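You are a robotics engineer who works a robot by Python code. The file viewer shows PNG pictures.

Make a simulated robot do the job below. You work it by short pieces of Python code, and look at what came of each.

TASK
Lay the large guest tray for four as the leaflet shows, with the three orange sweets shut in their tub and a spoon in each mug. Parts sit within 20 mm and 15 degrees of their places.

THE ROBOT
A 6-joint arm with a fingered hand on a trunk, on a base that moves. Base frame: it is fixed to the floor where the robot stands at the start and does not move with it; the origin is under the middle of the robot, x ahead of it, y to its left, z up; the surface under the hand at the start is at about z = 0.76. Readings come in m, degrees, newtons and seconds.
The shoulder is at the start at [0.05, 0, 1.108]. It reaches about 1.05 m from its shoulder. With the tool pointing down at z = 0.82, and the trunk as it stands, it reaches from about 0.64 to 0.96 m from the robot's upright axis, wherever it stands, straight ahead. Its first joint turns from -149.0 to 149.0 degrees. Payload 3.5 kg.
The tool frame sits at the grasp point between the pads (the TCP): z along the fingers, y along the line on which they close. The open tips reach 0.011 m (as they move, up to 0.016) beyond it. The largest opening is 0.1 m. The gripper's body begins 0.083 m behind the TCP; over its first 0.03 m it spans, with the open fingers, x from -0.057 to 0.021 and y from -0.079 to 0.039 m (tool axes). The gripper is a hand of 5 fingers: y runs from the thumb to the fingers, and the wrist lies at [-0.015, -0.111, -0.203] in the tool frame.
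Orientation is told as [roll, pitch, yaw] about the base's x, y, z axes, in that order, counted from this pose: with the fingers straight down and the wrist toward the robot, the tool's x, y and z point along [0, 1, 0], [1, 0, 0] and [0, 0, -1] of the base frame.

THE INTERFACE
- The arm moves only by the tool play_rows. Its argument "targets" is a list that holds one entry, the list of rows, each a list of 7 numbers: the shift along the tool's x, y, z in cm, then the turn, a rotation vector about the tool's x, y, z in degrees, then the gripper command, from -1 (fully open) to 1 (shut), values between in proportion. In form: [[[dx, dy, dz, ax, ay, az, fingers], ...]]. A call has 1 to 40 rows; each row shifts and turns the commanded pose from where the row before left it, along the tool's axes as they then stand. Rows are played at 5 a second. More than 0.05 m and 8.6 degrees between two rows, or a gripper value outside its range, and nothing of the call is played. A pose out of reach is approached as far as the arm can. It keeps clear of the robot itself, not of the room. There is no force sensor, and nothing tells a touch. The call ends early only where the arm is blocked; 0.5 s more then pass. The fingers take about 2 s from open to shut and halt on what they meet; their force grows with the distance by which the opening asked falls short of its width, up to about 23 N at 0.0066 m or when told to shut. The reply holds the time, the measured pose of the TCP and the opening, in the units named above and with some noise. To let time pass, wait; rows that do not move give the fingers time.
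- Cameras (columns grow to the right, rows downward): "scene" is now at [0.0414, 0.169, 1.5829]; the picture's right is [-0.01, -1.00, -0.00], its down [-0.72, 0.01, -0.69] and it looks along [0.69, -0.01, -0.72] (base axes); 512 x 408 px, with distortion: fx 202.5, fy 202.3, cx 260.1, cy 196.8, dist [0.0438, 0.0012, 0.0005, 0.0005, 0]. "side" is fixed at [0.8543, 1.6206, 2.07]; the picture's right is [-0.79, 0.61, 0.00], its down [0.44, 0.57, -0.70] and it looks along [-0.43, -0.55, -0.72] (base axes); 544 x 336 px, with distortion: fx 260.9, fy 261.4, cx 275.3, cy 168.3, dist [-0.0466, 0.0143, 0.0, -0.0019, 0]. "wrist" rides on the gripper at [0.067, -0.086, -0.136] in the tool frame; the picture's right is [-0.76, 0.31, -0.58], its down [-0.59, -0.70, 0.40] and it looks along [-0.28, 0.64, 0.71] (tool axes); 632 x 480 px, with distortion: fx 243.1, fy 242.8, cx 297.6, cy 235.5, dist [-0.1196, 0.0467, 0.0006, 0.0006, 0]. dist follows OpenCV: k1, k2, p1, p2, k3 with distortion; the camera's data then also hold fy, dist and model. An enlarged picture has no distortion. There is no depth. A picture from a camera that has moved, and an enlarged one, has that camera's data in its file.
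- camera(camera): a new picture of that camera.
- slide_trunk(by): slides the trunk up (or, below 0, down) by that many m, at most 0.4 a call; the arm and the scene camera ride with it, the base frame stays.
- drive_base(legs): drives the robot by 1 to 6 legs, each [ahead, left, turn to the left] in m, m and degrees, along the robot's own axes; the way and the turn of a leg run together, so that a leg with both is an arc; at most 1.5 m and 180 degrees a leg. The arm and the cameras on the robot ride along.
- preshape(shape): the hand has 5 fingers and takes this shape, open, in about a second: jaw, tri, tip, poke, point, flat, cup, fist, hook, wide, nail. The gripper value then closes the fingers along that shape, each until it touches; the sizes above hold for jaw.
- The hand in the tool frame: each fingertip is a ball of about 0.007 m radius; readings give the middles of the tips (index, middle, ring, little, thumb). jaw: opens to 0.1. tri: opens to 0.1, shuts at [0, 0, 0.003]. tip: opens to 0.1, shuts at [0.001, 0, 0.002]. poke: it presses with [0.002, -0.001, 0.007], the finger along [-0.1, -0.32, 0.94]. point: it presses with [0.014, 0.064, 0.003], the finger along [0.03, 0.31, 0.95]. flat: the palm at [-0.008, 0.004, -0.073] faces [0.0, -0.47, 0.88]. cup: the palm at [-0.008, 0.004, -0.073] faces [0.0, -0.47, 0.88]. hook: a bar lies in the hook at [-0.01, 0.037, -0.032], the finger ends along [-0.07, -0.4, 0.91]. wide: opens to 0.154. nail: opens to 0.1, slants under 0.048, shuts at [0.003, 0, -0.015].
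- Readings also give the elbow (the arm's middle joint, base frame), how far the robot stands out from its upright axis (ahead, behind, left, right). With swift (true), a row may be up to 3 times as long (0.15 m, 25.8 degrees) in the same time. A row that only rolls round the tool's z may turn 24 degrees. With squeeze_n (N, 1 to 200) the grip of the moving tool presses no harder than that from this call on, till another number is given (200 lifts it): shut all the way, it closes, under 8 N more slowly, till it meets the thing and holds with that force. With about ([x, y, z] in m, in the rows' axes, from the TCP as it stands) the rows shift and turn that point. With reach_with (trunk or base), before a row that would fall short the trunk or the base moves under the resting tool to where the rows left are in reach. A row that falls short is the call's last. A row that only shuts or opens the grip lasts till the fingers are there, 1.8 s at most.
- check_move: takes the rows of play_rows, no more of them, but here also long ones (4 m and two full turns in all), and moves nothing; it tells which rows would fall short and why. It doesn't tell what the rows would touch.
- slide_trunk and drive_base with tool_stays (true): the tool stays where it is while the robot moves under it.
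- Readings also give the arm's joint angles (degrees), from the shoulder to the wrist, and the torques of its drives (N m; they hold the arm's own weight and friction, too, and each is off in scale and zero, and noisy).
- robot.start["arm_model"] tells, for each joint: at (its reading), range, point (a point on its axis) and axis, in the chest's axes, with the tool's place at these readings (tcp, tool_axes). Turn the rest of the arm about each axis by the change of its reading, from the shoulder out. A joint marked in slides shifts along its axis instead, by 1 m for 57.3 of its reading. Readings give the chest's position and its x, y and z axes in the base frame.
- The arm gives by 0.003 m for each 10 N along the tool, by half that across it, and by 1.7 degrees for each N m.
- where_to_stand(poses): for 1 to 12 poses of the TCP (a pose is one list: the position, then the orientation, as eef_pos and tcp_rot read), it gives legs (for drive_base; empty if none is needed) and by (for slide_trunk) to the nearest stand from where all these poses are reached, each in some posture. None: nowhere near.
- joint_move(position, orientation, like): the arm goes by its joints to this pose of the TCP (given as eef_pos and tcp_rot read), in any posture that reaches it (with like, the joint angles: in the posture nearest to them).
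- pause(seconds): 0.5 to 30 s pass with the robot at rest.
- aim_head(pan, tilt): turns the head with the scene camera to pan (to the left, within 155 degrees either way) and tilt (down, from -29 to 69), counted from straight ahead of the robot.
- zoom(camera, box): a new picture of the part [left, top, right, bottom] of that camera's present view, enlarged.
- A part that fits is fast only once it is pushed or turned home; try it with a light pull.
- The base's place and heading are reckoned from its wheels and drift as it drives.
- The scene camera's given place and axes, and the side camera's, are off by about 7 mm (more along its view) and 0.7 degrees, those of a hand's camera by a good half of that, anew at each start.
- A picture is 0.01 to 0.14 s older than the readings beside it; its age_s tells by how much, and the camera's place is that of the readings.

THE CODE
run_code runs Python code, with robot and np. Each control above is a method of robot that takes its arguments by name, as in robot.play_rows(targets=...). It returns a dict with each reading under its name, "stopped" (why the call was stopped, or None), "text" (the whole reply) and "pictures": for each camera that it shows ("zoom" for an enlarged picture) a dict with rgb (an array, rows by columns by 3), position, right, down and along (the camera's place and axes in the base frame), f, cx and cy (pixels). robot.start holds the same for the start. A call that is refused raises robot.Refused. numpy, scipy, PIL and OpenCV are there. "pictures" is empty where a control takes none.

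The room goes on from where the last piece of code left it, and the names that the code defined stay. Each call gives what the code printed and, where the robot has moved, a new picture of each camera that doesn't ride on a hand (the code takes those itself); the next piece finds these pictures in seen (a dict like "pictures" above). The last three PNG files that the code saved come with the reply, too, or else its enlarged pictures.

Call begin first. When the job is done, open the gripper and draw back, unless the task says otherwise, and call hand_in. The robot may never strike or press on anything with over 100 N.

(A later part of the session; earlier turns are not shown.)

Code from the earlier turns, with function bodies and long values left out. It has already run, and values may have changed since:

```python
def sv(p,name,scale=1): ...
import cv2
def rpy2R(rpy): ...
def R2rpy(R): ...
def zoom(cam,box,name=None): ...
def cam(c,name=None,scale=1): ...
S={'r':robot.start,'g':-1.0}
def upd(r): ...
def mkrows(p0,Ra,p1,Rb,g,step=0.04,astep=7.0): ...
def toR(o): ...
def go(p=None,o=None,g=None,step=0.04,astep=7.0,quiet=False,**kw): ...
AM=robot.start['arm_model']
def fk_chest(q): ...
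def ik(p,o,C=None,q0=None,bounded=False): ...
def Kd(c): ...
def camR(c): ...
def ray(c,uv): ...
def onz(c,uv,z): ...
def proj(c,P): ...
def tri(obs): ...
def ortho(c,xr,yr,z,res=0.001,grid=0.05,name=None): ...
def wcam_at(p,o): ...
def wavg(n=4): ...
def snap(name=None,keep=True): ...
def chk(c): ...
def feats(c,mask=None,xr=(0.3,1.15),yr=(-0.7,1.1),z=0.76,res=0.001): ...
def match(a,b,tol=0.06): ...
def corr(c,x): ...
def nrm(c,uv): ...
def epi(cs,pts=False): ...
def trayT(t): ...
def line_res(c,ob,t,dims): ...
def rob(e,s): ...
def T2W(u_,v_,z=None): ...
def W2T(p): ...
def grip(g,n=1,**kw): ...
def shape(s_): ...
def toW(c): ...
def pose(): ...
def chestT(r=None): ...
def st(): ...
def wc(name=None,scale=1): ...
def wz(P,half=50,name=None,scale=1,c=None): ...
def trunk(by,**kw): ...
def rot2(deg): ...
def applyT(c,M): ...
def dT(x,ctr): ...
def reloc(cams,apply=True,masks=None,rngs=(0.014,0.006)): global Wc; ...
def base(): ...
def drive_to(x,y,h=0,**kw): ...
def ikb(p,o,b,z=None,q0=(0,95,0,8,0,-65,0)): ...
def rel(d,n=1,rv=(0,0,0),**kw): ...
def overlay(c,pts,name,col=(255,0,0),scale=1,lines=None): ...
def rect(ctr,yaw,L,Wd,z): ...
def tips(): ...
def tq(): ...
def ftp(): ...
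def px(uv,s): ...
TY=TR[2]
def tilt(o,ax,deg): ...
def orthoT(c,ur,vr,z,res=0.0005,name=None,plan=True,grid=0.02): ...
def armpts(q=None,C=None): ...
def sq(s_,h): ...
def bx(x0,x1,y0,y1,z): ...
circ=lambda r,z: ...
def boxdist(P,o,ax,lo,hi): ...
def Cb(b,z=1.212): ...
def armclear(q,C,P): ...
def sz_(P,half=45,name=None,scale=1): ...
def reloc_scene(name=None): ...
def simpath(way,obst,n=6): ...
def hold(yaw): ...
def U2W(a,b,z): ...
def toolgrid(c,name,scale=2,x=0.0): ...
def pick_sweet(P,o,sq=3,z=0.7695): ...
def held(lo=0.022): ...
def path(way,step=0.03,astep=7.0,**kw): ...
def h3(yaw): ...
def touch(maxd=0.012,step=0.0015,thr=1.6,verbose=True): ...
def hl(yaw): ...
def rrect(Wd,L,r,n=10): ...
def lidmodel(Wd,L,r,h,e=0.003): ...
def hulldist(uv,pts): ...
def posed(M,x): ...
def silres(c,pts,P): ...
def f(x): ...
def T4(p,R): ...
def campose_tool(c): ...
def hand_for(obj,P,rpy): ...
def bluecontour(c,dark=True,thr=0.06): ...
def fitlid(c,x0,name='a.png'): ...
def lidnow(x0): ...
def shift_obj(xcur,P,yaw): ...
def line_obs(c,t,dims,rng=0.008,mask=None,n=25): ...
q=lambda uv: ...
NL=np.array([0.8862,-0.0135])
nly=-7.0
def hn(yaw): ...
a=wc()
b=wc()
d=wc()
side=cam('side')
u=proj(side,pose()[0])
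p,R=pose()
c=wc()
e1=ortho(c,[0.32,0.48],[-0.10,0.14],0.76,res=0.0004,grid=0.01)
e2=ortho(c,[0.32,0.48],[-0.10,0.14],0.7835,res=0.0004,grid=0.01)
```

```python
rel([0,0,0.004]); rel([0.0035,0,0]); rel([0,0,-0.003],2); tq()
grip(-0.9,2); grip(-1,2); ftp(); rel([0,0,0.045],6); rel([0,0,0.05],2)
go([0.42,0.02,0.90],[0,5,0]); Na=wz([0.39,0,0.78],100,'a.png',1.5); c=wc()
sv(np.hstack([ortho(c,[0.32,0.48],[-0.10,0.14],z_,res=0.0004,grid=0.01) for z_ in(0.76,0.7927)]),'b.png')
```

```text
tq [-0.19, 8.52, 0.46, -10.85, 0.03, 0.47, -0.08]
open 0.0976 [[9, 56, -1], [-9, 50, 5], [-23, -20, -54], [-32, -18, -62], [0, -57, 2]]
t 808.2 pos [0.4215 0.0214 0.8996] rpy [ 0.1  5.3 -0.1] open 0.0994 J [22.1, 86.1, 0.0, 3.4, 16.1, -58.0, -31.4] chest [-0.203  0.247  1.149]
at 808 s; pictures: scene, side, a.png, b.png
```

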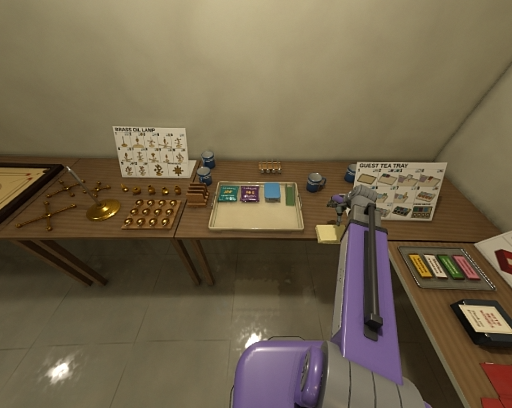

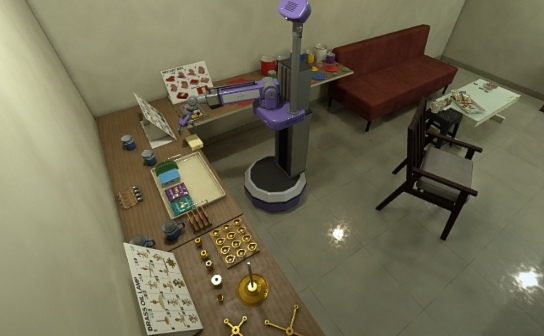

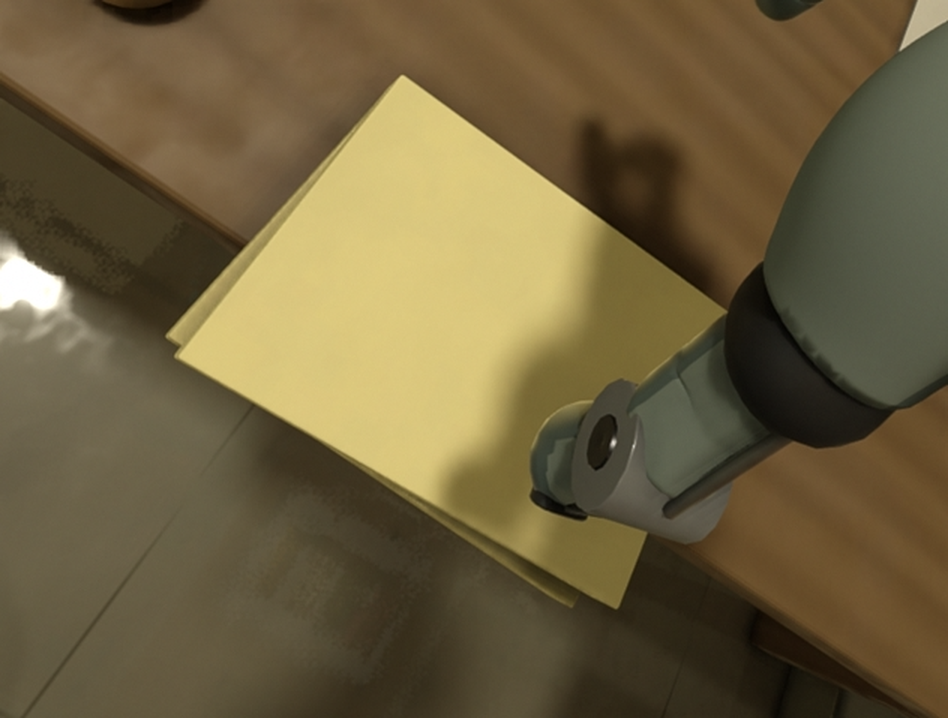

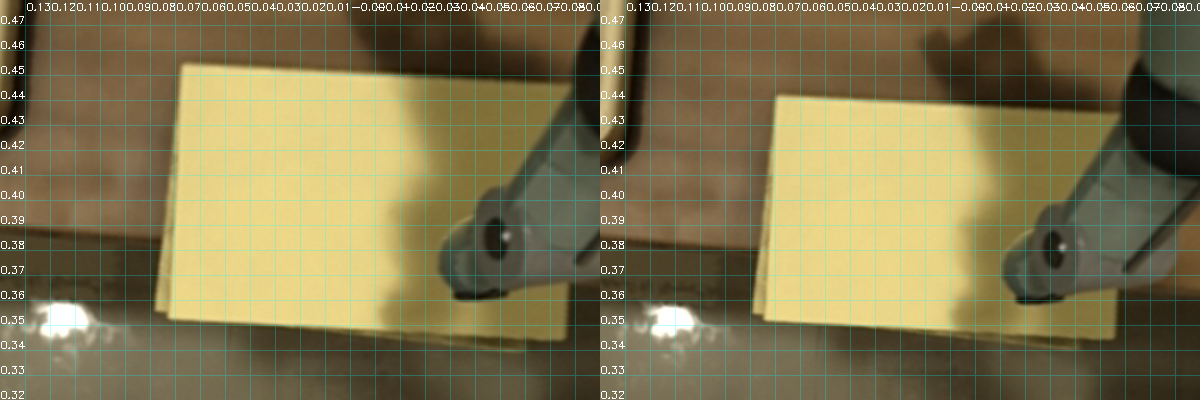

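```python
import inspect
st()
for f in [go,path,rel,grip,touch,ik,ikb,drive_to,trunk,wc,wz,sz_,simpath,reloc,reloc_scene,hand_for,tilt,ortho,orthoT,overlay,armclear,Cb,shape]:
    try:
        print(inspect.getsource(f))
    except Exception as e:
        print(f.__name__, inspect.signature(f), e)
```

```text
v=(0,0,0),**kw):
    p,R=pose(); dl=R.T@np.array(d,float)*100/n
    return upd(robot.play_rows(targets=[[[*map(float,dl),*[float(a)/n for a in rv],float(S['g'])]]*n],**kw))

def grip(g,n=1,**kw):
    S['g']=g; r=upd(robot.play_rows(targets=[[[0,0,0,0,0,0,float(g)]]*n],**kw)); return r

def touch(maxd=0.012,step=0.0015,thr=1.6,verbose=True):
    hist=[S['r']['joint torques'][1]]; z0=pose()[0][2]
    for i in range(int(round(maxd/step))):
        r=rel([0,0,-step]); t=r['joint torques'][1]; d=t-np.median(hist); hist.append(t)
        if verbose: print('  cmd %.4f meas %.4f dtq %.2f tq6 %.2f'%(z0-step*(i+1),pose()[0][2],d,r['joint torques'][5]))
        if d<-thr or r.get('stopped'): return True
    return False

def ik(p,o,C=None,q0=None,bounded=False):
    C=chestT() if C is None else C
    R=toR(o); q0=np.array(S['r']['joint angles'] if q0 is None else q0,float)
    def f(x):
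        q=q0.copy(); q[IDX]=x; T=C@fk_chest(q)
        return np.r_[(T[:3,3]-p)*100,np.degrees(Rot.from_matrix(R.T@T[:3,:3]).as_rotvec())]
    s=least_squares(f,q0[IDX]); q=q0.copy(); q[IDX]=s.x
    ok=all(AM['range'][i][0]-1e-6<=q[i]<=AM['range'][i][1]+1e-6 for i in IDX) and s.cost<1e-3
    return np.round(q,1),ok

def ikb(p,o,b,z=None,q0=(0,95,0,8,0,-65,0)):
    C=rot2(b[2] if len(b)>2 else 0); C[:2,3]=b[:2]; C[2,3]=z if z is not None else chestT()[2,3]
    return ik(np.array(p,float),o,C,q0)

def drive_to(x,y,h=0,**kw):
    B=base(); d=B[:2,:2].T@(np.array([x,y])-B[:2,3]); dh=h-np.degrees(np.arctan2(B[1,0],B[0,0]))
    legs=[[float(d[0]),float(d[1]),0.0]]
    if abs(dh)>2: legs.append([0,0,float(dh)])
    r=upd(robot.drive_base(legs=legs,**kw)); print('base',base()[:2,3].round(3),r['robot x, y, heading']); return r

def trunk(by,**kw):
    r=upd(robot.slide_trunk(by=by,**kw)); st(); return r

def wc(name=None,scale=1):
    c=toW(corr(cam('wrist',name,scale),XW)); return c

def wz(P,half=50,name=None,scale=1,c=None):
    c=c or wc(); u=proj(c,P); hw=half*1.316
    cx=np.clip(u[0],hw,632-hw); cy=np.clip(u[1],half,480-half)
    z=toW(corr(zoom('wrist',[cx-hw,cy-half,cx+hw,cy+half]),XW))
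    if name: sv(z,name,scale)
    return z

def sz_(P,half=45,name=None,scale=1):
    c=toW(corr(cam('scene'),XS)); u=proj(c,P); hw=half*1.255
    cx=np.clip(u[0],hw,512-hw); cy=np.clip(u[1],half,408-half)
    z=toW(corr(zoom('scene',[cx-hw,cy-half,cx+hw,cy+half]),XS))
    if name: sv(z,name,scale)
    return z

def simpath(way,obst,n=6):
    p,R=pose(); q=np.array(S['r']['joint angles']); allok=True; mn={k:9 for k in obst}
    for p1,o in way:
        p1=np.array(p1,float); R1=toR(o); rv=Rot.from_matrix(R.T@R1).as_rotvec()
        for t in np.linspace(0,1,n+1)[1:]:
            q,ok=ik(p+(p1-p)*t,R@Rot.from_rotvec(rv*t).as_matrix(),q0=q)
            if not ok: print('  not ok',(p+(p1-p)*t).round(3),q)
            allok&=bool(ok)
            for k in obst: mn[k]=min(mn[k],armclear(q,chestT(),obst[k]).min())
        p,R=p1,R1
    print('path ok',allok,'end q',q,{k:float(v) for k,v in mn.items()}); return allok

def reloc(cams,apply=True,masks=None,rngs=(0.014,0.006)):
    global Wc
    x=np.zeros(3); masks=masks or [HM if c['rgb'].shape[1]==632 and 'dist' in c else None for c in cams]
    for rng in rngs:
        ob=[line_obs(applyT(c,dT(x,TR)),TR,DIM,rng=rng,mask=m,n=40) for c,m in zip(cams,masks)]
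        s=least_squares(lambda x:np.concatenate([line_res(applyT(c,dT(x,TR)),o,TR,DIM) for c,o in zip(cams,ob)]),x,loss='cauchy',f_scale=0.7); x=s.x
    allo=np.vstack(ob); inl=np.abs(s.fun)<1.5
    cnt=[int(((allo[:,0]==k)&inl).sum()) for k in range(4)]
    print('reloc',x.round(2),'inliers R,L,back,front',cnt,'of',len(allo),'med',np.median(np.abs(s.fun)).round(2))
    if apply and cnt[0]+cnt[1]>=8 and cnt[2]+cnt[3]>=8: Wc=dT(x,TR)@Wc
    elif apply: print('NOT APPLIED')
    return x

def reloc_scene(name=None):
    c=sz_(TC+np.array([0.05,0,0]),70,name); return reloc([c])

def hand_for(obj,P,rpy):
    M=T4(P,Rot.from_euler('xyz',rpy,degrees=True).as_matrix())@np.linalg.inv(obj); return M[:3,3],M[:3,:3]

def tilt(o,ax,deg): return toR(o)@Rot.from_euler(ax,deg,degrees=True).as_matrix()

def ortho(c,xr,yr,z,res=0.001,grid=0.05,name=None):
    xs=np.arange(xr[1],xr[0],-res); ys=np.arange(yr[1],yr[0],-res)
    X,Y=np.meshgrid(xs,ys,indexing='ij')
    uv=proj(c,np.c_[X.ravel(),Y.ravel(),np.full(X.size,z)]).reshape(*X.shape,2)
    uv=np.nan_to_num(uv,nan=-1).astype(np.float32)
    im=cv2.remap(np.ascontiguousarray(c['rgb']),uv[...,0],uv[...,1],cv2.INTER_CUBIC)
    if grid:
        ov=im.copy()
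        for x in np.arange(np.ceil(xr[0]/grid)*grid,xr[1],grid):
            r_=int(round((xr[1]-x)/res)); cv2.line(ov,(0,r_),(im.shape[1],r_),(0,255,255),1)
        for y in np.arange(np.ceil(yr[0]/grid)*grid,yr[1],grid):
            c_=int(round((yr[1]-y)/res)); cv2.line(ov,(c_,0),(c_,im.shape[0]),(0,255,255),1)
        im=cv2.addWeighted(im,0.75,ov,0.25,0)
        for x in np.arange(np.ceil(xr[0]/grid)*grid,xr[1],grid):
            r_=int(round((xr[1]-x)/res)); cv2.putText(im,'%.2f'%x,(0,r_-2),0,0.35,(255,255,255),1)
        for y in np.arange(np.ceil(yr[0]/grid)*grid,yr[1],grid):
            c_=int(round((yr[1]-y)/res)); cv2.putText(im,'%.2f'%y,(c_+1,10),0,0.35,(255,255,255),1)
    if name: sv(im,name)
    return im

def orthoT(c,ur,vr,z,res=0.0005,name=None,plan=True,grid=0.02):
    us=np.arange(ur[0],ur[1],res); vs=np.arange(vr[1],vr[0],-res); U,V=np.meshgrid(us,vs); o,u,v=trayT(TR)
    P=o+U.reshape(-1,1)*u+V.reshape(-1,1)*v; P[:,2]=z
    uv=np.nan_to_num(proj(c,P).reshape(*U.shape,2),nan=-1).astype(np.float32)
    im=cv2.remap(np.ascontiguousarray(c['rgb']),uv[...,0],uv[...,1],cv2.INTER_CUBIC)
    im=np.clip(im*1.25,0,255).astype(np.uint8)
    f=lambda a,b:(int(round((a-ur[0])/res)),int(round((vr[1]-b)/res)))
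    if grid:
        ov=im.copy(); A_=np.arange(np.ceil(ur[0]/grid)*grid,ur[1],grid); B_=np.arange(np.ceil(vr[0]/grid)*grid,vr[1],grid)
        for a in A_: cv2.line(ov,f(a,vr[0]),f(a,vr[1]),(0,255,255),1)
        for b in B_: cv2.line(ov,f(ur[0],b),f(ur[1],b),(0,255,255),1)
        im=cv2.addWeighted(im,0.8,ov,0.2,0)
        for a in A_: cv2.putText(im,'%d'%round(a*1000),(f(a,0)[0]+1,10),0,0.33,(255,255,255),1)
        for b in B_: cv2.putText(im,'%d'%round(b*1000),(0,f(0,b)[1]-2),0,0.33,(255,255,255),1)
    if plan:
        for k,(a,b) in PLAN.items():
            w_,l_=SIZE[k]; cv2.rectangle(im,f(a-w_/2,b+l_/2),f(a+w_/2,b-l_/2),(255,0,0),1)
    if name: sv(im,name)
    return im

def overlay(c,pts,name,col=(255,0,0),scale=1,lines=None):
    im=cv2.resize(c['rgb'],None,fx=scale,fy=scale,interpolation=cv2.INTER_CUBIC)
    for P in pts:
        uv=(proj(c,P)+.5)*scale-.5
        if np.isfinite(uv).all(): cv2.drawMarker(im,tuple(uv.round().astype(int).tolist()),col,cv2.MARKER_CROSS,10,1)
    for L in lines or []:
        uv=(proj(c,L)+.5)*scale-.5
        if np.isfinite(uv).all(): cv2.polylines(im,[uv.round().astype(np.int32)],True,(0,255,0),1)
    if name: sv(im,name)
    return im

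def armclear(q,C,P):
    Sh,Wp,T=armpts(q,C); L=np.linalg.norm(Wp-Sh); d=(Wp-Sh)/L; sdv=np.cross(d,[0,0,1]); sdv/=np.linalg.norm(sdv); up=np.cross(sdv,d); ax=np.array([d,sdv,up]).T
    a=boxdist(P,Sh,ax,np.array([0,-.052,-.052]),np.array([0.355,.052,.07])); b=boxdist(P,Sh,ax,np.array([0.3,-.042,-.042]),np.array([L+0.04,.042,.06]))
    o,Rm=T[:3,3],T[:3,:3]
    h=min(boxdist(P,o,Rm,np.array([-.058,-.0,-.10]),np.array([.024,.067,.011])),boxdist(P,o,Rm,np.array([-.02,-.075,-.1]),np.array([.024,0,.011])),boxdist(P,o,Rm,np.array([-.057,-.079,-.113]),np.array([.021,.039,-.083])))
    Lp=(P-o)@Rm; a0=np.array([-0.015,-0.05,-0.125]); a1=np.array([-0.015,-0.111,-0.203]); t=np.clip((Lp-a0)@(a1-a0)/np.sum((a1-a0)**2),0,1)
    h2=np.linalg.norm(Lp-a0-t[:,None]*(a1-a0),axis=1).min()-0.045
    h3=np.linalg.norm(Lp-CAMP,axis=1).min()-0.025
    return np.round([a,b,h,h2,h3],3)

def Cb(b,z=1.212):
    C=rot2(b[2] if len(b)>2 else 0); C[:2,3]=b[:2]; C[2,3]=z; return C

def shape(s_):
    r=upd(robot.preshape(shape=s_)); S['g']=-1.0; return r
at 808 s; pictures: none, as the robot has not moved
```

```python
st()
print(AM['range'])
c=wc('w.png',1.5)
s=cam('scene','s.png',2)
sd=cam('side','sd.png',2)
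```

```text
t 808.2 pos [0.4215 0.0214 0.8996] rpy [ 0.1  5.3 -0.1] open 0.0994 J [22.1, 86.1, 0.0, 3.4, 16.1, -58.0, -31.4] chest [-0.203  0.247  1.149]
[[-147.0, 147.0], [38.0, 138.0], [0.0, 0.0], [0.0, 19.0], [-164.0, 164.0], [-115.0, 115.0], [-172.0, 172.0]]
at 808 s; pictures: w.png, s.png, sd.png
```

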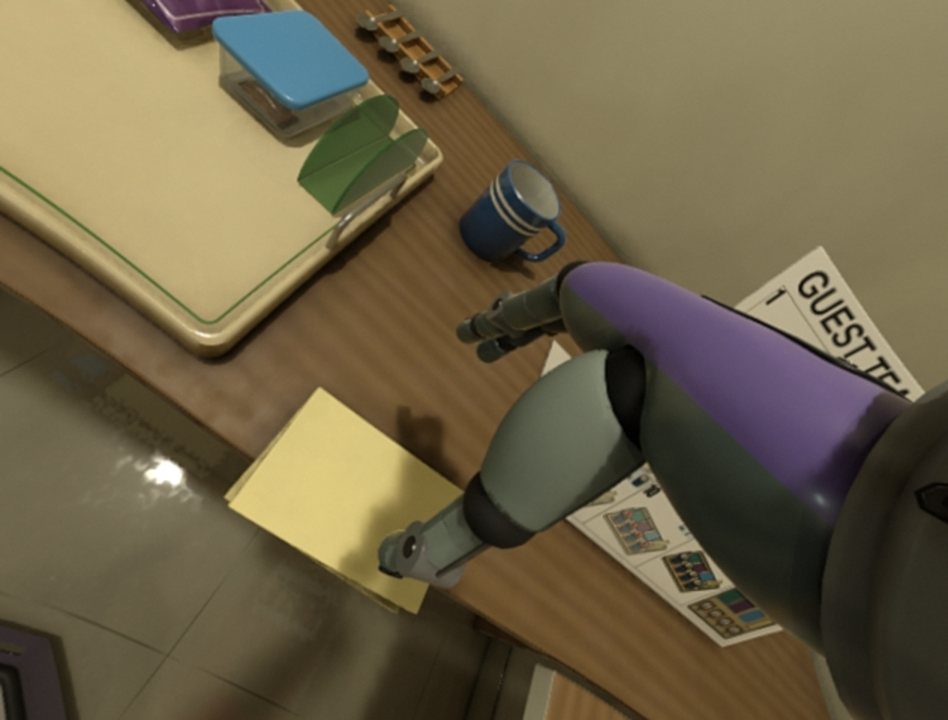

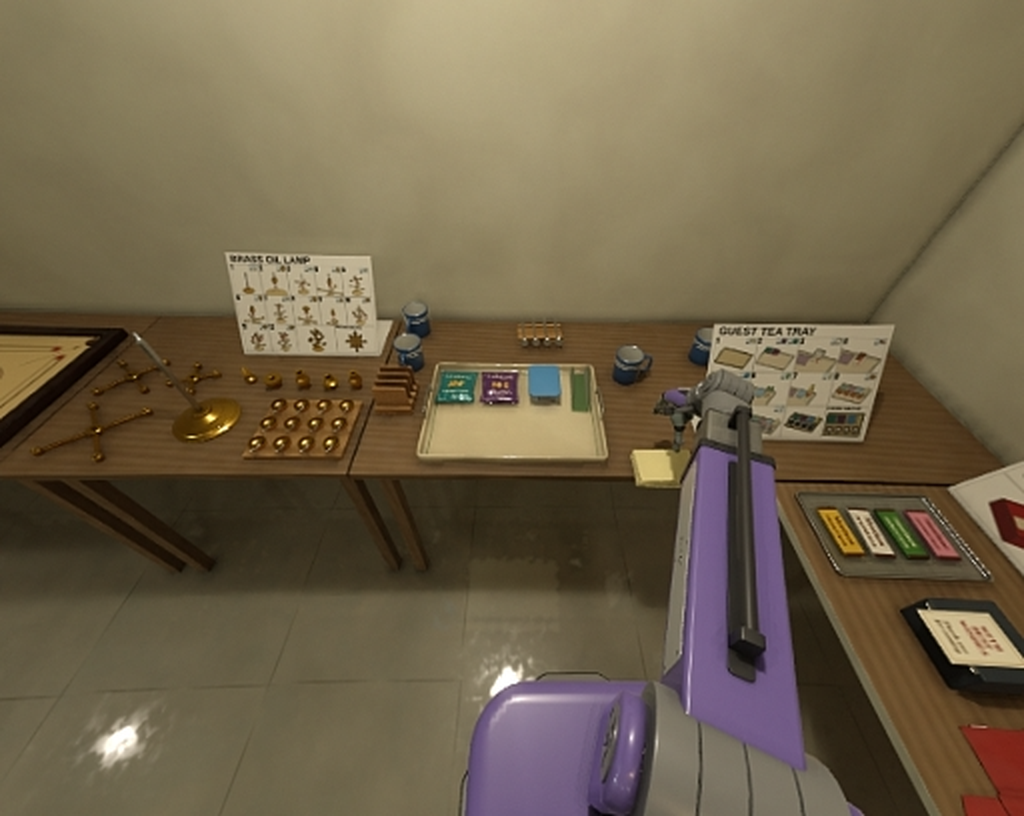

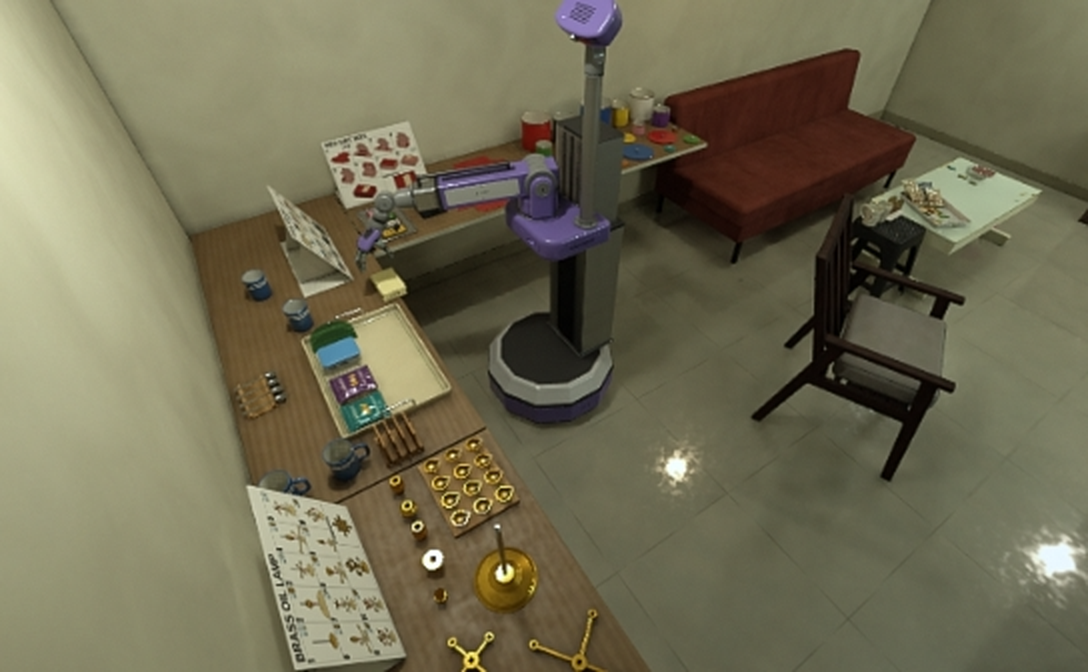

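```python
P=np.array([0.366,0.004,0.7763])
oA=rpy2R([0,-90,-5]); oB=tilt(oA,'z',180)
for b in [(-0.202,0.247,-5),(-0.3,0.2,-5),(-0.4,0.2,-5),(-0.4,0.1,-5)]:
    for z in (1.149,1.0):
        print(b,z,'A',ikb(P,oA,b,z,q0=(20,110,0,8,0,40,0)),ikb(P,oA,b,z,q0=(20,110,0,8,0,-40,0)))
        print('      B',ikb(P,oB,b,z,q0=(20,110,0,8,90,40,90)),ikb(P,oB,b,z,q0=(20,110,0,8,-90,-40,-90)))
print(S['r']['text'])
```

```text
(-0.202, 0.247, -5) 1.149 A (array([ 31.8,  39.1,   0. ,   8.3, -24.9,  92.2,  19.4]), np.True_) (array([ 31.8,  39.1,   0. ,   8.3, -24.9,  92.2,  19.4]), np.True_)
      B (array([ 28. ,  55.3,   0. ,  -1.1,  75.9, -22.7,  87.5]), False) (array([  28. ,   55.3,    0. ,   -1.1, -104.1,   22.7,  -92.5]), False)
(-0.202, 0.247, -5) 1.0 A (array([ 31.8,  49.6,   0. ,   2.1, -25.1,  82.7,  23.9]), np.True_) (array([ 31.8,  49.6,   0. ,   2.1, -25.1,  82.7,  23.9]), np.True_)
      B (array([ 28. ,  73.4,   0. ,  -4.9,  44.9, -32. , 122.1]), False) (array([  28. ,   73.4,    0. ,   -4.9, -135.1,   32. ,  -57.9]), False)
(-0.3, 0.2, -5) 1.149 A (array([ 19.6,  43.2,   0. ,  10.5, -15.6,  85.6,  13.3]), np.True_) (array([ 19.6,  43.2,   0. ,  10.5, -15.6,  85.6,  13.3]), np.True_)
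      B (array([ 15.9,  59.5,   0. ,   2.1,  59.4, -14.8, 111.7]), np.True_) (array([  15.9,   59.5,    0. ,    2.1, -120.6,   14.8,  -68.3]), np.True_)
(-0.3, 0.2, -5) 1.0 A (array([ 19.6,  53.6,   0. ,   4.8, -16. ,  75.6,  16.2]), np.True_) (array([ 19.6,  53.6,   0. ,   4.8, -16. ,  75.6,  16.2]), np.True_)
      B (array([ 15.9,  75.8,   0. ,  -1.2,  29. , -26.8, 143.9]), False) (array([  15.9,   75.8,    0. ,   -1.2, -151. ,   26.8,  -36.1]), False)
(-0.4, 0.2, -5) 1.149 A (array([ 15.2,  48.4,   0. ,  14.3, -12.3,  79.7,  11.5]), np.True_) (array([ 15.2,  48.4,   0. ,  14.3, -12.3,  79.7,  11.5]), np.True_)
      B (array([ 12.1,  64.1,   0. ,   6.9,  39.9, -15.2, 133.7]), np.True_) (array([  12.1,   64.1,    0. ,    6.9, -140.1,   15.2,  -46.3]), np.True_)
(-0.4, 0.2, -5) 1.0 A (array([ 15.2,  58.5,   0. ,   9.2, -12.9,  70. ,  13.8]), np.True_) (array([ 15.2,  58.5,   0. ,   9.2, -12.9,  70. ,  13.8]), np.True_)
      B (array([ 12.1,  78.2,   0. ,   4.1,  21.4, -27.5, 153.5]), np.True_) (array([  12.1,   78.2,    0. ,    4.1, -158.6,   27.5,  -26.5]), np.True_)
(-0.4, 0.1, -5) 1.149 A (array([ 4.8, 47.1,  0. , 13.2, -3.9, 80. ,  3.6]), np.True_) (array([ 4.8, 47.1,  0. , 13.2, -3.9, 80. ,  3.6]), np.True_)
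      B (array([  1.5,  63.2,   0. ,   5.8,   6.9, -10.3, 172.3]), False) (array([   1.5,   63.2,    0. ,    5.8, -173.2,   10.3,   -7.6]), False)
(-0.4, 0.1, -5) 1.0 A (array([ 4.8, 57.2,  0. ,  8. , -4.1, 69.9,  4.3]), np.True_) (array([ 4.8, 57.2,  0. ,  8. , -4.1, 69.9,  4.3]), np.True_)
      B (array([  1.5,  77.7,   0. ,   2.9, 182.9,  24.8,  -3.6]), False) (array([   1.5,   77.7,    0. ,    2.9,    2.9,  -24.8, -183.6]), False)
time: 808.2
eef_pos: [0.4228, 0.0204, 0.8996]
tcp_rot: [0.1, 5.3, -0.7]
opening: 0.0994
shape: tri
fingertips: [[0.0088, 0.0555, 0.0004], [-0.009, 0.057, 0.0042], [-0.0237, -0.0178, -0.041], [-0.0336, -0.0147, -0.0489], [0.0002, -0.0574, 0.0025]]
joint angles: [22.1, 86.1, 0.0, 3.4, 16.1, -58.0, -31.4]
joint torques: [0.49, 10.88, 0.35, -3.03, 0.56, 0.98, -0.1]
elbow: [0.2396, 0.0469, 1.1204]
joints allow a turn about the tool's z of: [140.0, -100.0]
trunk travel left (down, up): [-0.645, 0.065]
robot x, y, heading: [-0.1988, 0.2528, -4.9]
stands out: [0.715, 0.334, 0.31, 0.31]
chest position: [-0.1995, 0.2526, 1.1488]
chest axes: [[0.9963, -0.0859, -0.0006], [0.0859, 0.9963, -0.0002], [0.0006, 0.0002, 1.0]]
head pan, tilt: [-0.6, 46.4]
at 808 s; pictures: none, as the robot has not moved
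```

```python
def fkW(q,C=None):
    C=chestT() if C is None else C
    T=C@fk_chest(np.array(q,float)); return T[:3,3],T[:3,:3]
def jway(q1,n=12):
    q0=np.array(S['r']['joint angles'],float); q1=np.array(q1,float)
    return [fkW(q0+(q1-q0)*t) for t in np.linspace(0,1,n+1)[1:]]
drive_to(-0.41,0.2,-5); st()
q1,ok=ik(np.array([0.28,0.01,0.93]),oB,q0=(12,78,0,4,21,-27,153)); print(q1,ok)
for p,R in jway(q1): print(p.round(3),R[:,2].round(2))
```

```text
base [-0.412  0.2  ] [-0.4092, 0.2078, -4.7]
t 810.0 pos [ 0.2094 -0.0287  0.9   ] rpy [ 0.   5.1 -0. ] open 0.0994 J [22.2, 86.0, 0.0, 3.3, 16.2, -57.9, -31.5] chest [-0.414  0.199  1.151]
[ 14.6  76.8   0.    0.1  25.3 -26.8 148.7] True
[ 0.217 -0.015  0.901] [-0.04  0.16 -0.99]
[ 0.228 -0.001  0.902] [ 0.04  0.3  -0.95]
[0.238 0.01  0.904] [ 0.15  0.42 -0.89]
[0.249 0.018 0.908] [ 0.28  0.51 -0.81]
[0.259 0.024 0.912] [ 0.42  0.57 -0.71]
[0.268 0.027 0.917] [ 0.56  0.58 -0.59]
[0.276 0.028 0.922] [ 0.69  0.55 -0.46]
[0.281 0.026 0.927] [ 0.81  0.48 -0.34]
[0.284 0.023 0.93 ] [ 0.9   0.37 -0.22]
[0.285 0.019 0.932] [ 0.96  0.24 -0.12]
[0.284 0.014 0.932] [ 1.    0.08 -0.04]
[0.28 0.01 0.93] [ 1.   -0.09  0.  ]
at 810 s; pictures: scene, side
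```

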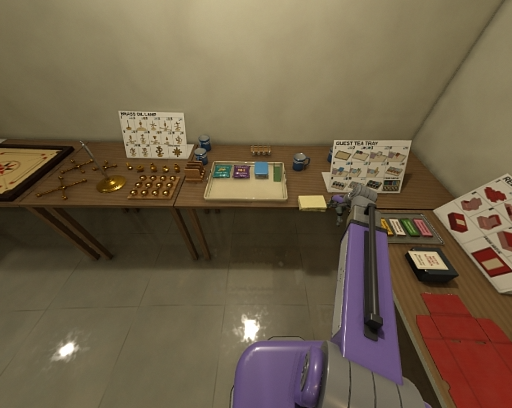

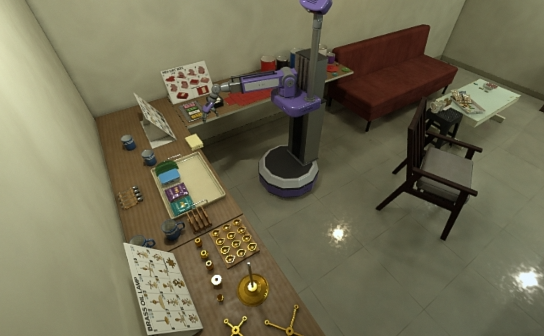

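```python
q1,ok=ik(np.array([0.305,0.005,0.90]),oB,q0=(12,78,0,4,21,-27,153)); print(q1,ok)
path(jway(q1,14),step=0.03,astep=7)
trunk(-0.07)
c=wc('w.png',1.5)
print(ik(np.array([0.305,0.005,0.7763]),oB),ik(np.array([0.366,0.005,0.7763]),oB))
```

```text
[ 14.2  74.2   0.    1.9  27.1 -24.3 146.8] True
t 816.0 pos [0.3027 0.0042 0.9006] rpy [-12.1  89.9 162.8] open 0.0994 J [14.2, 74.4, 0.0, 1.9, 26.4, -24.5, 147.6] chest [-0.414  0.199  1.151]
t 817.4 pos [0.3048 0.0057 0.8303] rpy [  45.7   89.9 -139.4] open 0.0994 J [14.2, 74.2, 0.0, 1.9, 26.6, -24.4, 147.2] chest [-0.414  0.2    1.083]
(array([ 14.4,  68.4,   0. ,   3. ,  34.6, -19.5, 138.6]), np.True_) (array([ 12.3,  70.5,   0. ,   6.1,  27.8, -20.3, 146.6]), np.True_)
at 817 s; pictures: scene, side, w.png
```

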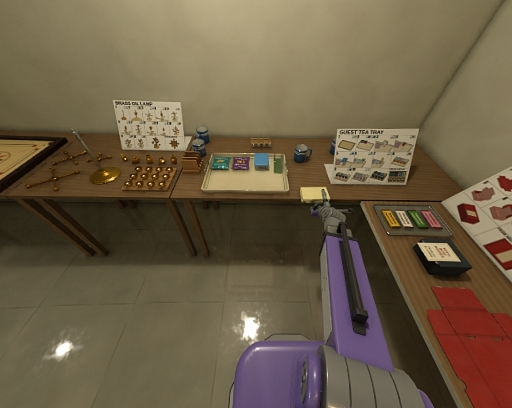

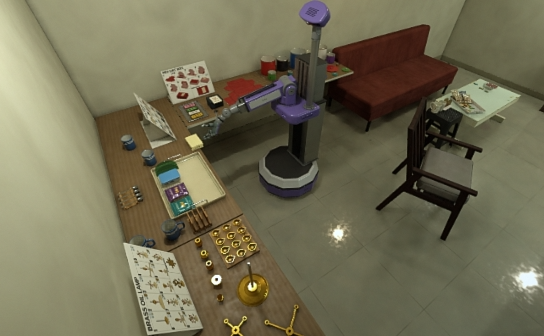

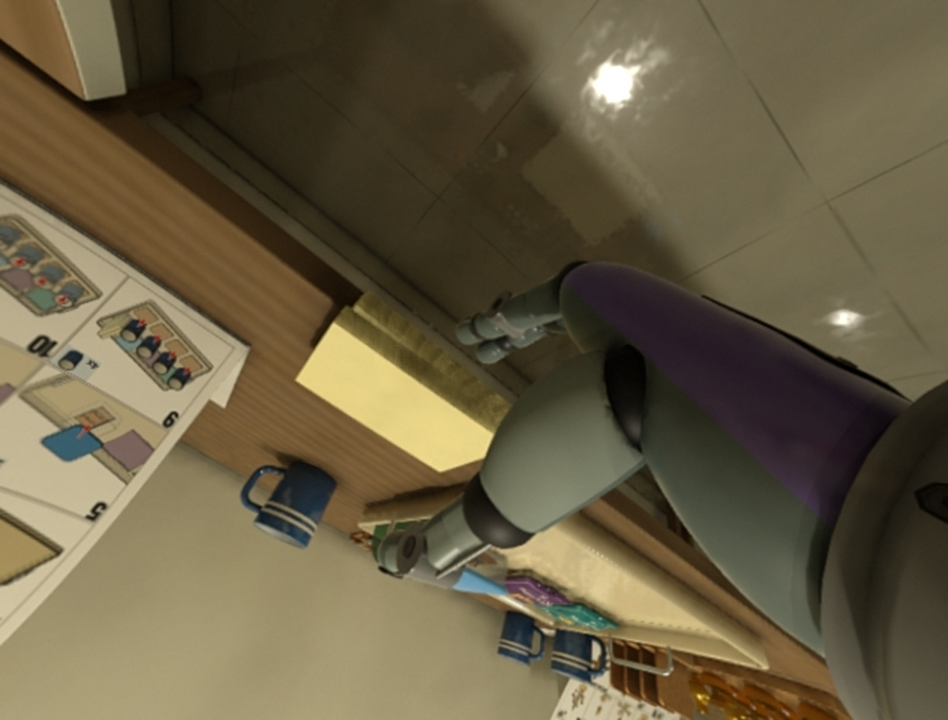

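```python
cA=wc()
go([0.31,0.055,0.87],oB)
cB=wc('w.png',1.5)
a=ortho(cA,(0.32,0.47),(-0.10,0.11),0.7927,0.0004,0.02)
b=ortho(cB,(0.32,0.47),(-0.10,0.11),0.7927,0.0004,0.02)
a2=ortho(cA,(0.32,0.47),(-0.10,0.11),0.760,0.0004,0.02)
b2=ortho(cB,(0.32,0.47),(-0.10,0.11),0.760,0.0004,0.02)
sv(np.vstack([np.hstack([a,b]),np.hstack([a2,b2])]),'o.png')
```

```text
t 818.2 pos [0.3094 0.0553 0.8698] rpy [-117.2   89.5   57.5] open 0.0994 J [8.6, 78.2, 0.0, 0.9, 14.6, -26.0, 162.5] chest [-0.414  0.2    1.083]
at 818 s; pictures: scene, side, w.png, o.png
```

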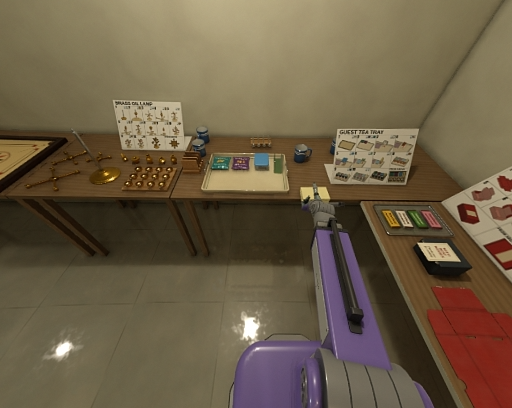

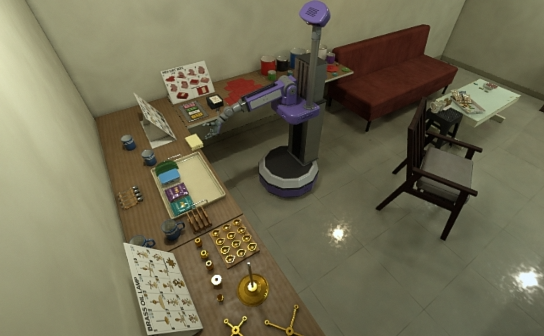

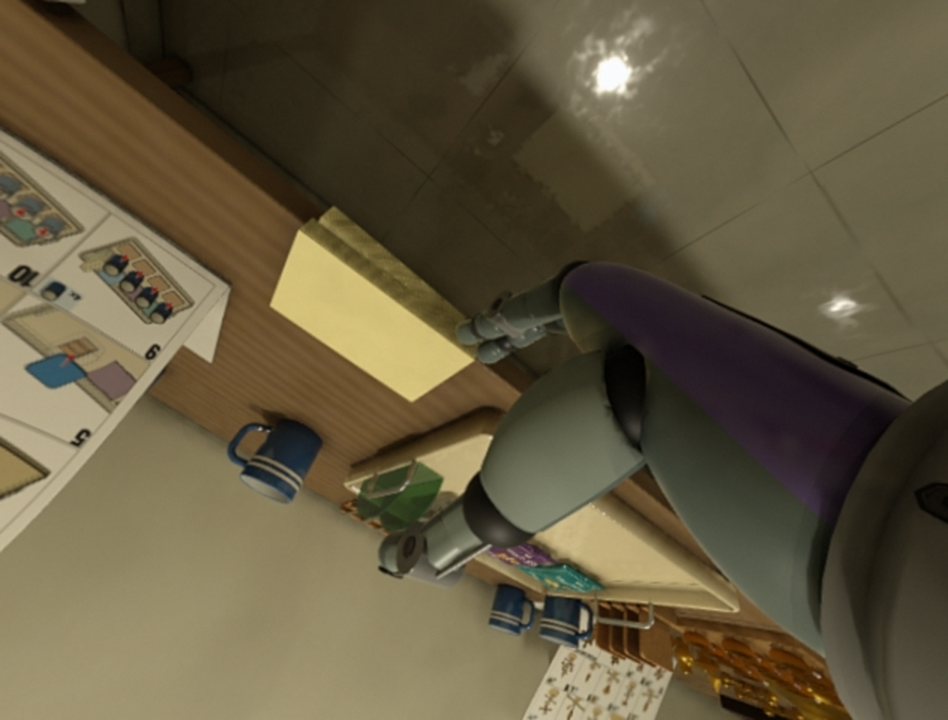

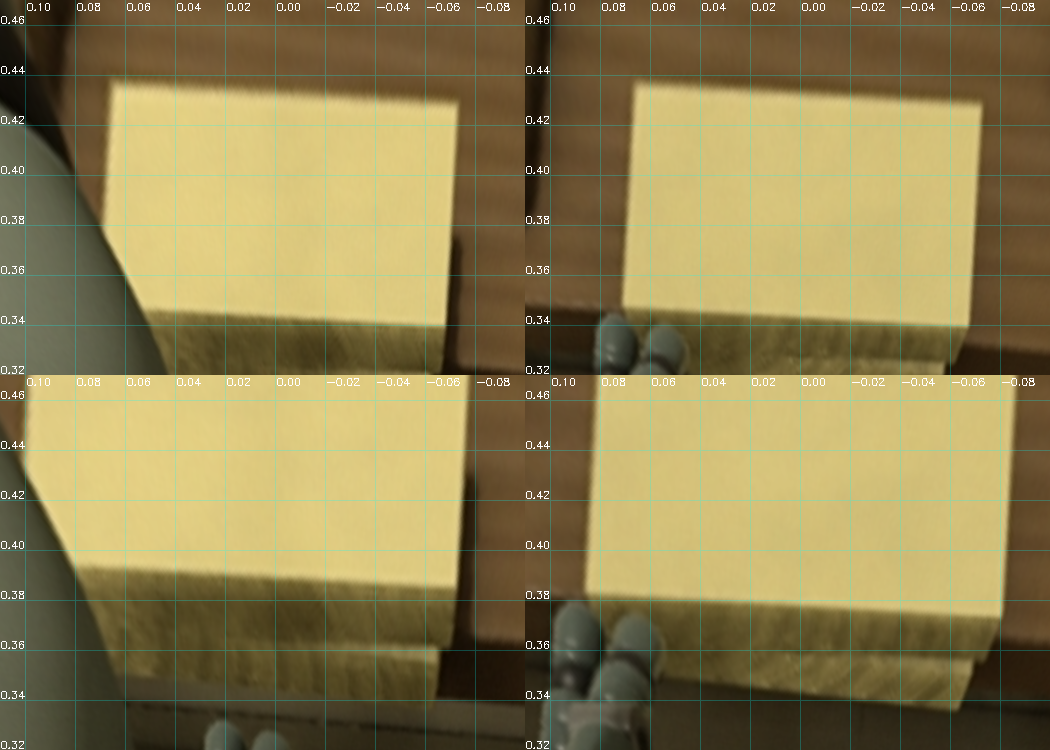

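```python
oB=tilt(rpy2R([0,-90,-4.6]),'z',180)
go([0.305,0.004,0.83],oB)
for g in (0.36,0.0,-0.1):
    grip(g,1); print(g,S['r']['opening'],S['r']['fingertips'])
go([0.315,0.004,0.7763],oB)
print(tips().round(4))
c=wc('w.png',1.5)
```

```text
t 819.1 pos [0.3055 0.0034 0.8323] rpy [  32.1   89.7 -151.9] open 0.0994 J [14.9, 74.4, 0.0, 2.0, 28.8, -25.4, 144.2] chest [-0.414  0.2    1.083]
0.36 0.0294 [[0.0084, 0.0231, 0.0052], [-0.0083, 0.0229, 0.004], [-0.0238, -0.0167, -0.0393], [-0.0336, -0.0147, -0.0489], [-0.0001, -0.0236, 0.0025]]
0.0 0.0508 [[0.0091, 0.0319, 0.0042], [-0.0087, 0.0323, 0.0037], [-0.024, -0.017, -0.0408], [-0.0336, -0.0147, -0.0489], [-0.0003, -0.0319, 0.0032]]
-0.1 0.0558 [[0.009, 0.034, 0.0046], [-0.0091, 0.0337, 0.0033], [-0.024, -0.017, -0.0408], [-0.0336, -0.0147, -0.0489], [0.0006, -0.0357, 0.0039]]
t 823.8 pos [0.3149 0.0025 0.7755] rpy [144.6  89.6 -40.1] open 0.0562 J [14.3, 68.7, 0.0, 3.5, 35.0, -19.5, 138.0] chest [-0.414  0.2    1.083]
[[ 0.3189 -0.007   0.7416]
 [ 0.3198  0.0115  0.7403]
 [ 0.2761  0.0299  0.7922]
 [ 0.2689  0.0401  0.7898]
 [ 0.3186  0.0018  0.8112]]
at 824 s; pictures: scene, side, w.png
```

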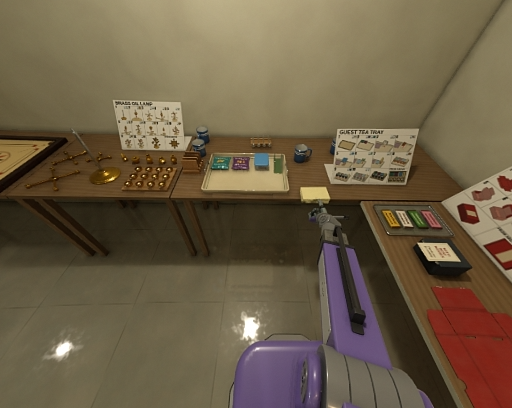

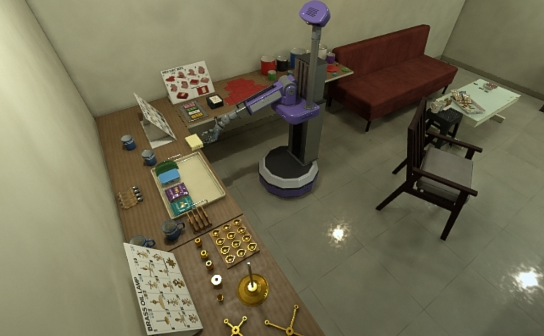

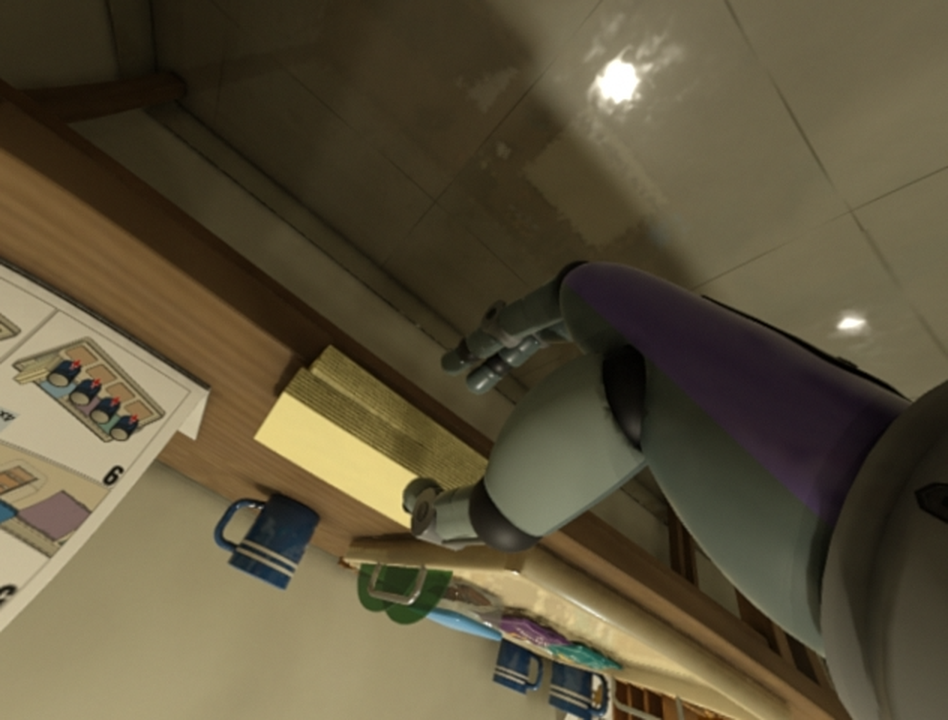

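```python
go([0.353,0.0025,0.7763],oB,step=0.01)
print(tips().round(4), S['r']['joint torques'])
r=grip(1,1,squeeze_n=8); r=grip(1,2); print(S['r']['opening'],S['r']['joint torques']); print(tips().round(4))
c=wc('w0.png',1.5)
rel([0,0,0.012],3); upd(robot.pause(seconds=1.5)); st(); print(tips().round(4))
c=wc('w.png',1.5)
```

```text
t 825.1 pos [0.354  0.0045 0.7762] rpy [-107.5   89.8   67.8] open 0.0562 J [13.0, 70.2, 0.0, 5.5, 30.7, -20.4, 143.5] chest [-0.414  0.2    1.083]
[[ 0.3579 -0.0047  0.7422]
 [ 0.3587  0.0138  0.741 ]
 [ 0.3153  0.0317  0.7932]
 [ 0.308   0.042   0.791 ]
 [ 0.3578  0.0035  0.8119]] [-0.12, 11.79, 0.49, -12.07, 0.26, 1.17, -0.15]
0.026 [0.27, 11.87, 0.18, -11.77, 0.28, 1.31, -0.16]
[[ 0.3579 -0.0046  0.7591]
 [ 0.358   0.0134  0.7589]
 [ 0.3006  0.0319  0.7946]
 [ 0.294   0.0408  0.7931]
 [ 0.3565  0.0048  0.8015]]
t 834.4 pos [0.3526 0.0036 0.7873] rpy [-102.    89.7   73.1] open 0.0252 J [13.0, 71.2, 0.0, 5.2, 29.3, -21.4, 144.9] chest [-0.414  0.2    1.083]
[[ 0.3566 -0.0056  0.7704]
 [ 0.3572  0.0125  0.7693]
 [ 0.2995  0.0312  0.8059]
 [ 0.2929  0.0401  0.8044]
 [ 0.3552  0.0037  0.8128]]
at 835 s; pictures: scene, side, w0.png, w.png
```

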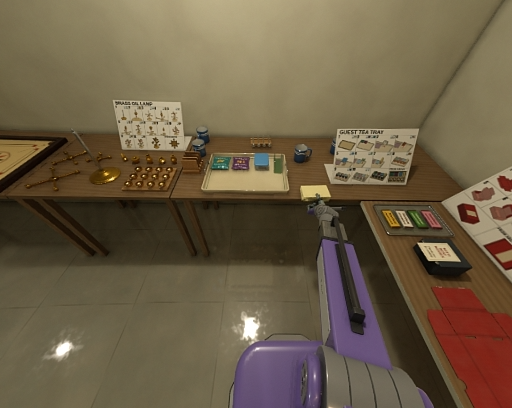

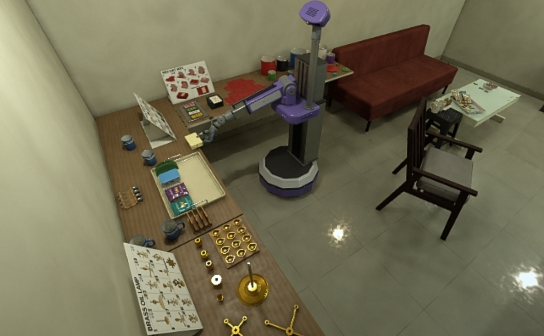

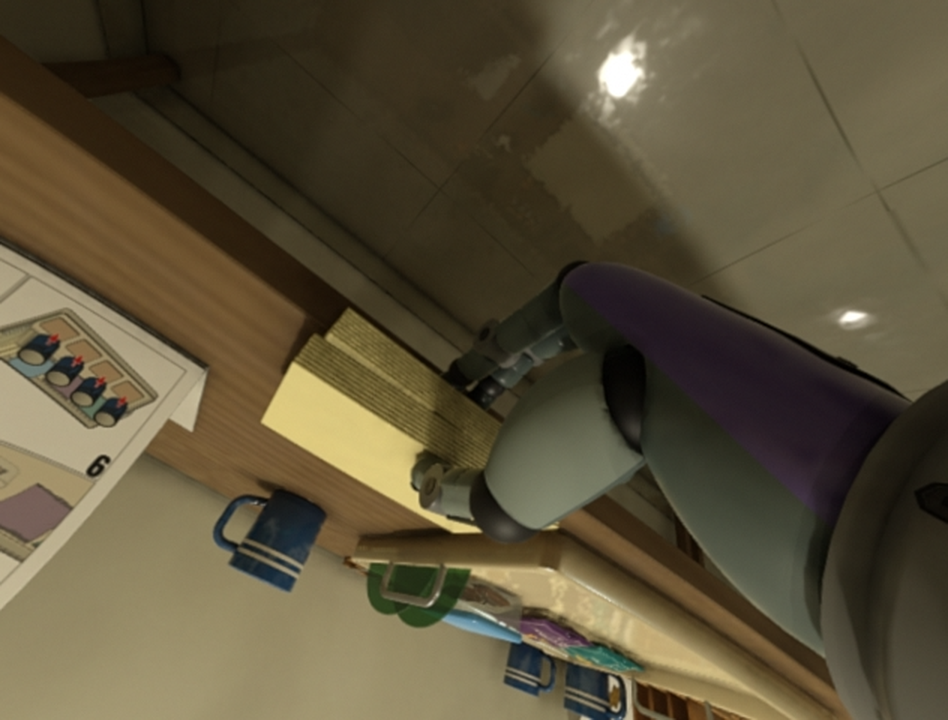

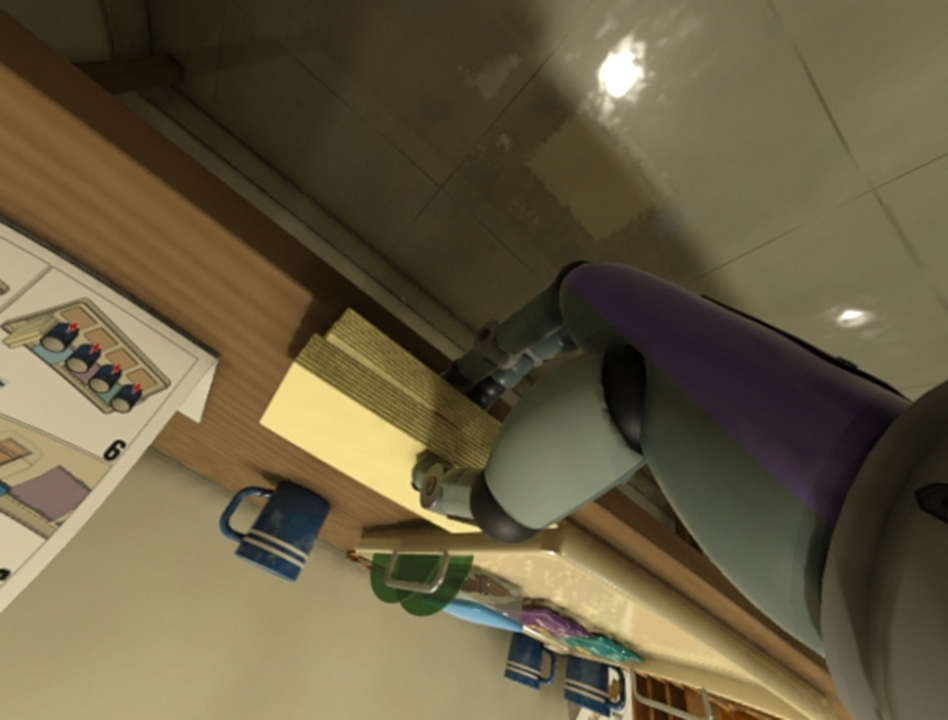

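```python
go([0.385,0.004,0.85],oB,step=0.015)
oV=rpy2R([0,0,TY+90])
q1,ok=ik(np.array([0.40,0.10,0.93]),oV,q0=(12,90,0,14,21,-60,55)); print(q1,ok)
W=jway(q1,16)
for p,R in W: 
    cs=np.array([p+R@np.array([sx*0.075,sy*0.017,sz]) for sx in(-1,1) for sy in (-1,1) for sz in (-0.012,0.082)])
    print(p.round(3),R[:,2].round(2),cs[:,2].min().round(3),cs[:,0].max().round(3),cs[:,1].min().round(3))
```

```text
t 838.2 pos [0.3862 0.005  0.8501] rpy [ -2.6  89.7 173.1] open 0.0252 J [12.0, 78.1, 0.0, 6.0, 20.8, -27.5, 154.1] chest [-0.414  0.2    1.083]
[ 10.8  93.6   0.   18.3  36.9 -99.  -96. ] True
[0.398 0.02  0.849] [ 0.99  0.11 -0.07] 0.814 0.489 -0.058
[0.407 0.036 0.848] [ 0.94  0.3  -0.14] 0.797 0.51 -0.04
[0.413 0.053 0.847] [ 0.85  0.46 -0.23] 0.781 0.523 -0.016
[0.416 0.069 0.847] [ 0.73  0.6  -0.33] 0.767 0.529 0.012
[0.416 0.084 0.847] [ 0.57  0.7  -0.43] 0.757 0.526 0.044
[0.414 0.097 0.848] [ 0.39  0.76 -0.52] 0.75 0.514 0.076
[0.409 0.107 0.85 ] [ 0.21  0.77 -0.6 ] 0.747 0.494 0.068
[0.403 0.114 0.854] [ 0.04  0.73 -0.68] 0.747 0.468 0.06
[0.397 0.118 0.858] [-0.11  0.65 -0.75] 0.75 0.448 0.053
[0.392 0.119 0.865] [-0.22  0.54 -0.81] 0.755 0.427 0.049
[0.388 0.118 0.872] [-0.29  0.42 -0.86] 0.764 0.411 0.043
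[0.386 0.115 0.881] [-0.31  0.28 -0.91] 0.775 0.429 0.04
[0.386 0.111 0.892] [-0.29  0.16 -0.94] 0.789 0.446 0.041
[0.389 0.106 0.903] [-0.22  0.07 -0.97] 0.806 0.46 0.048
[0.394 0.103 0.916] [-0.12  0.01 -0.99] 0.825 0.471 0.061
[0.401 0.1   0.93 ] [-0.  0. -1.] 0.848 0.477 0.077
at 838 s; pictures: scene, side
```

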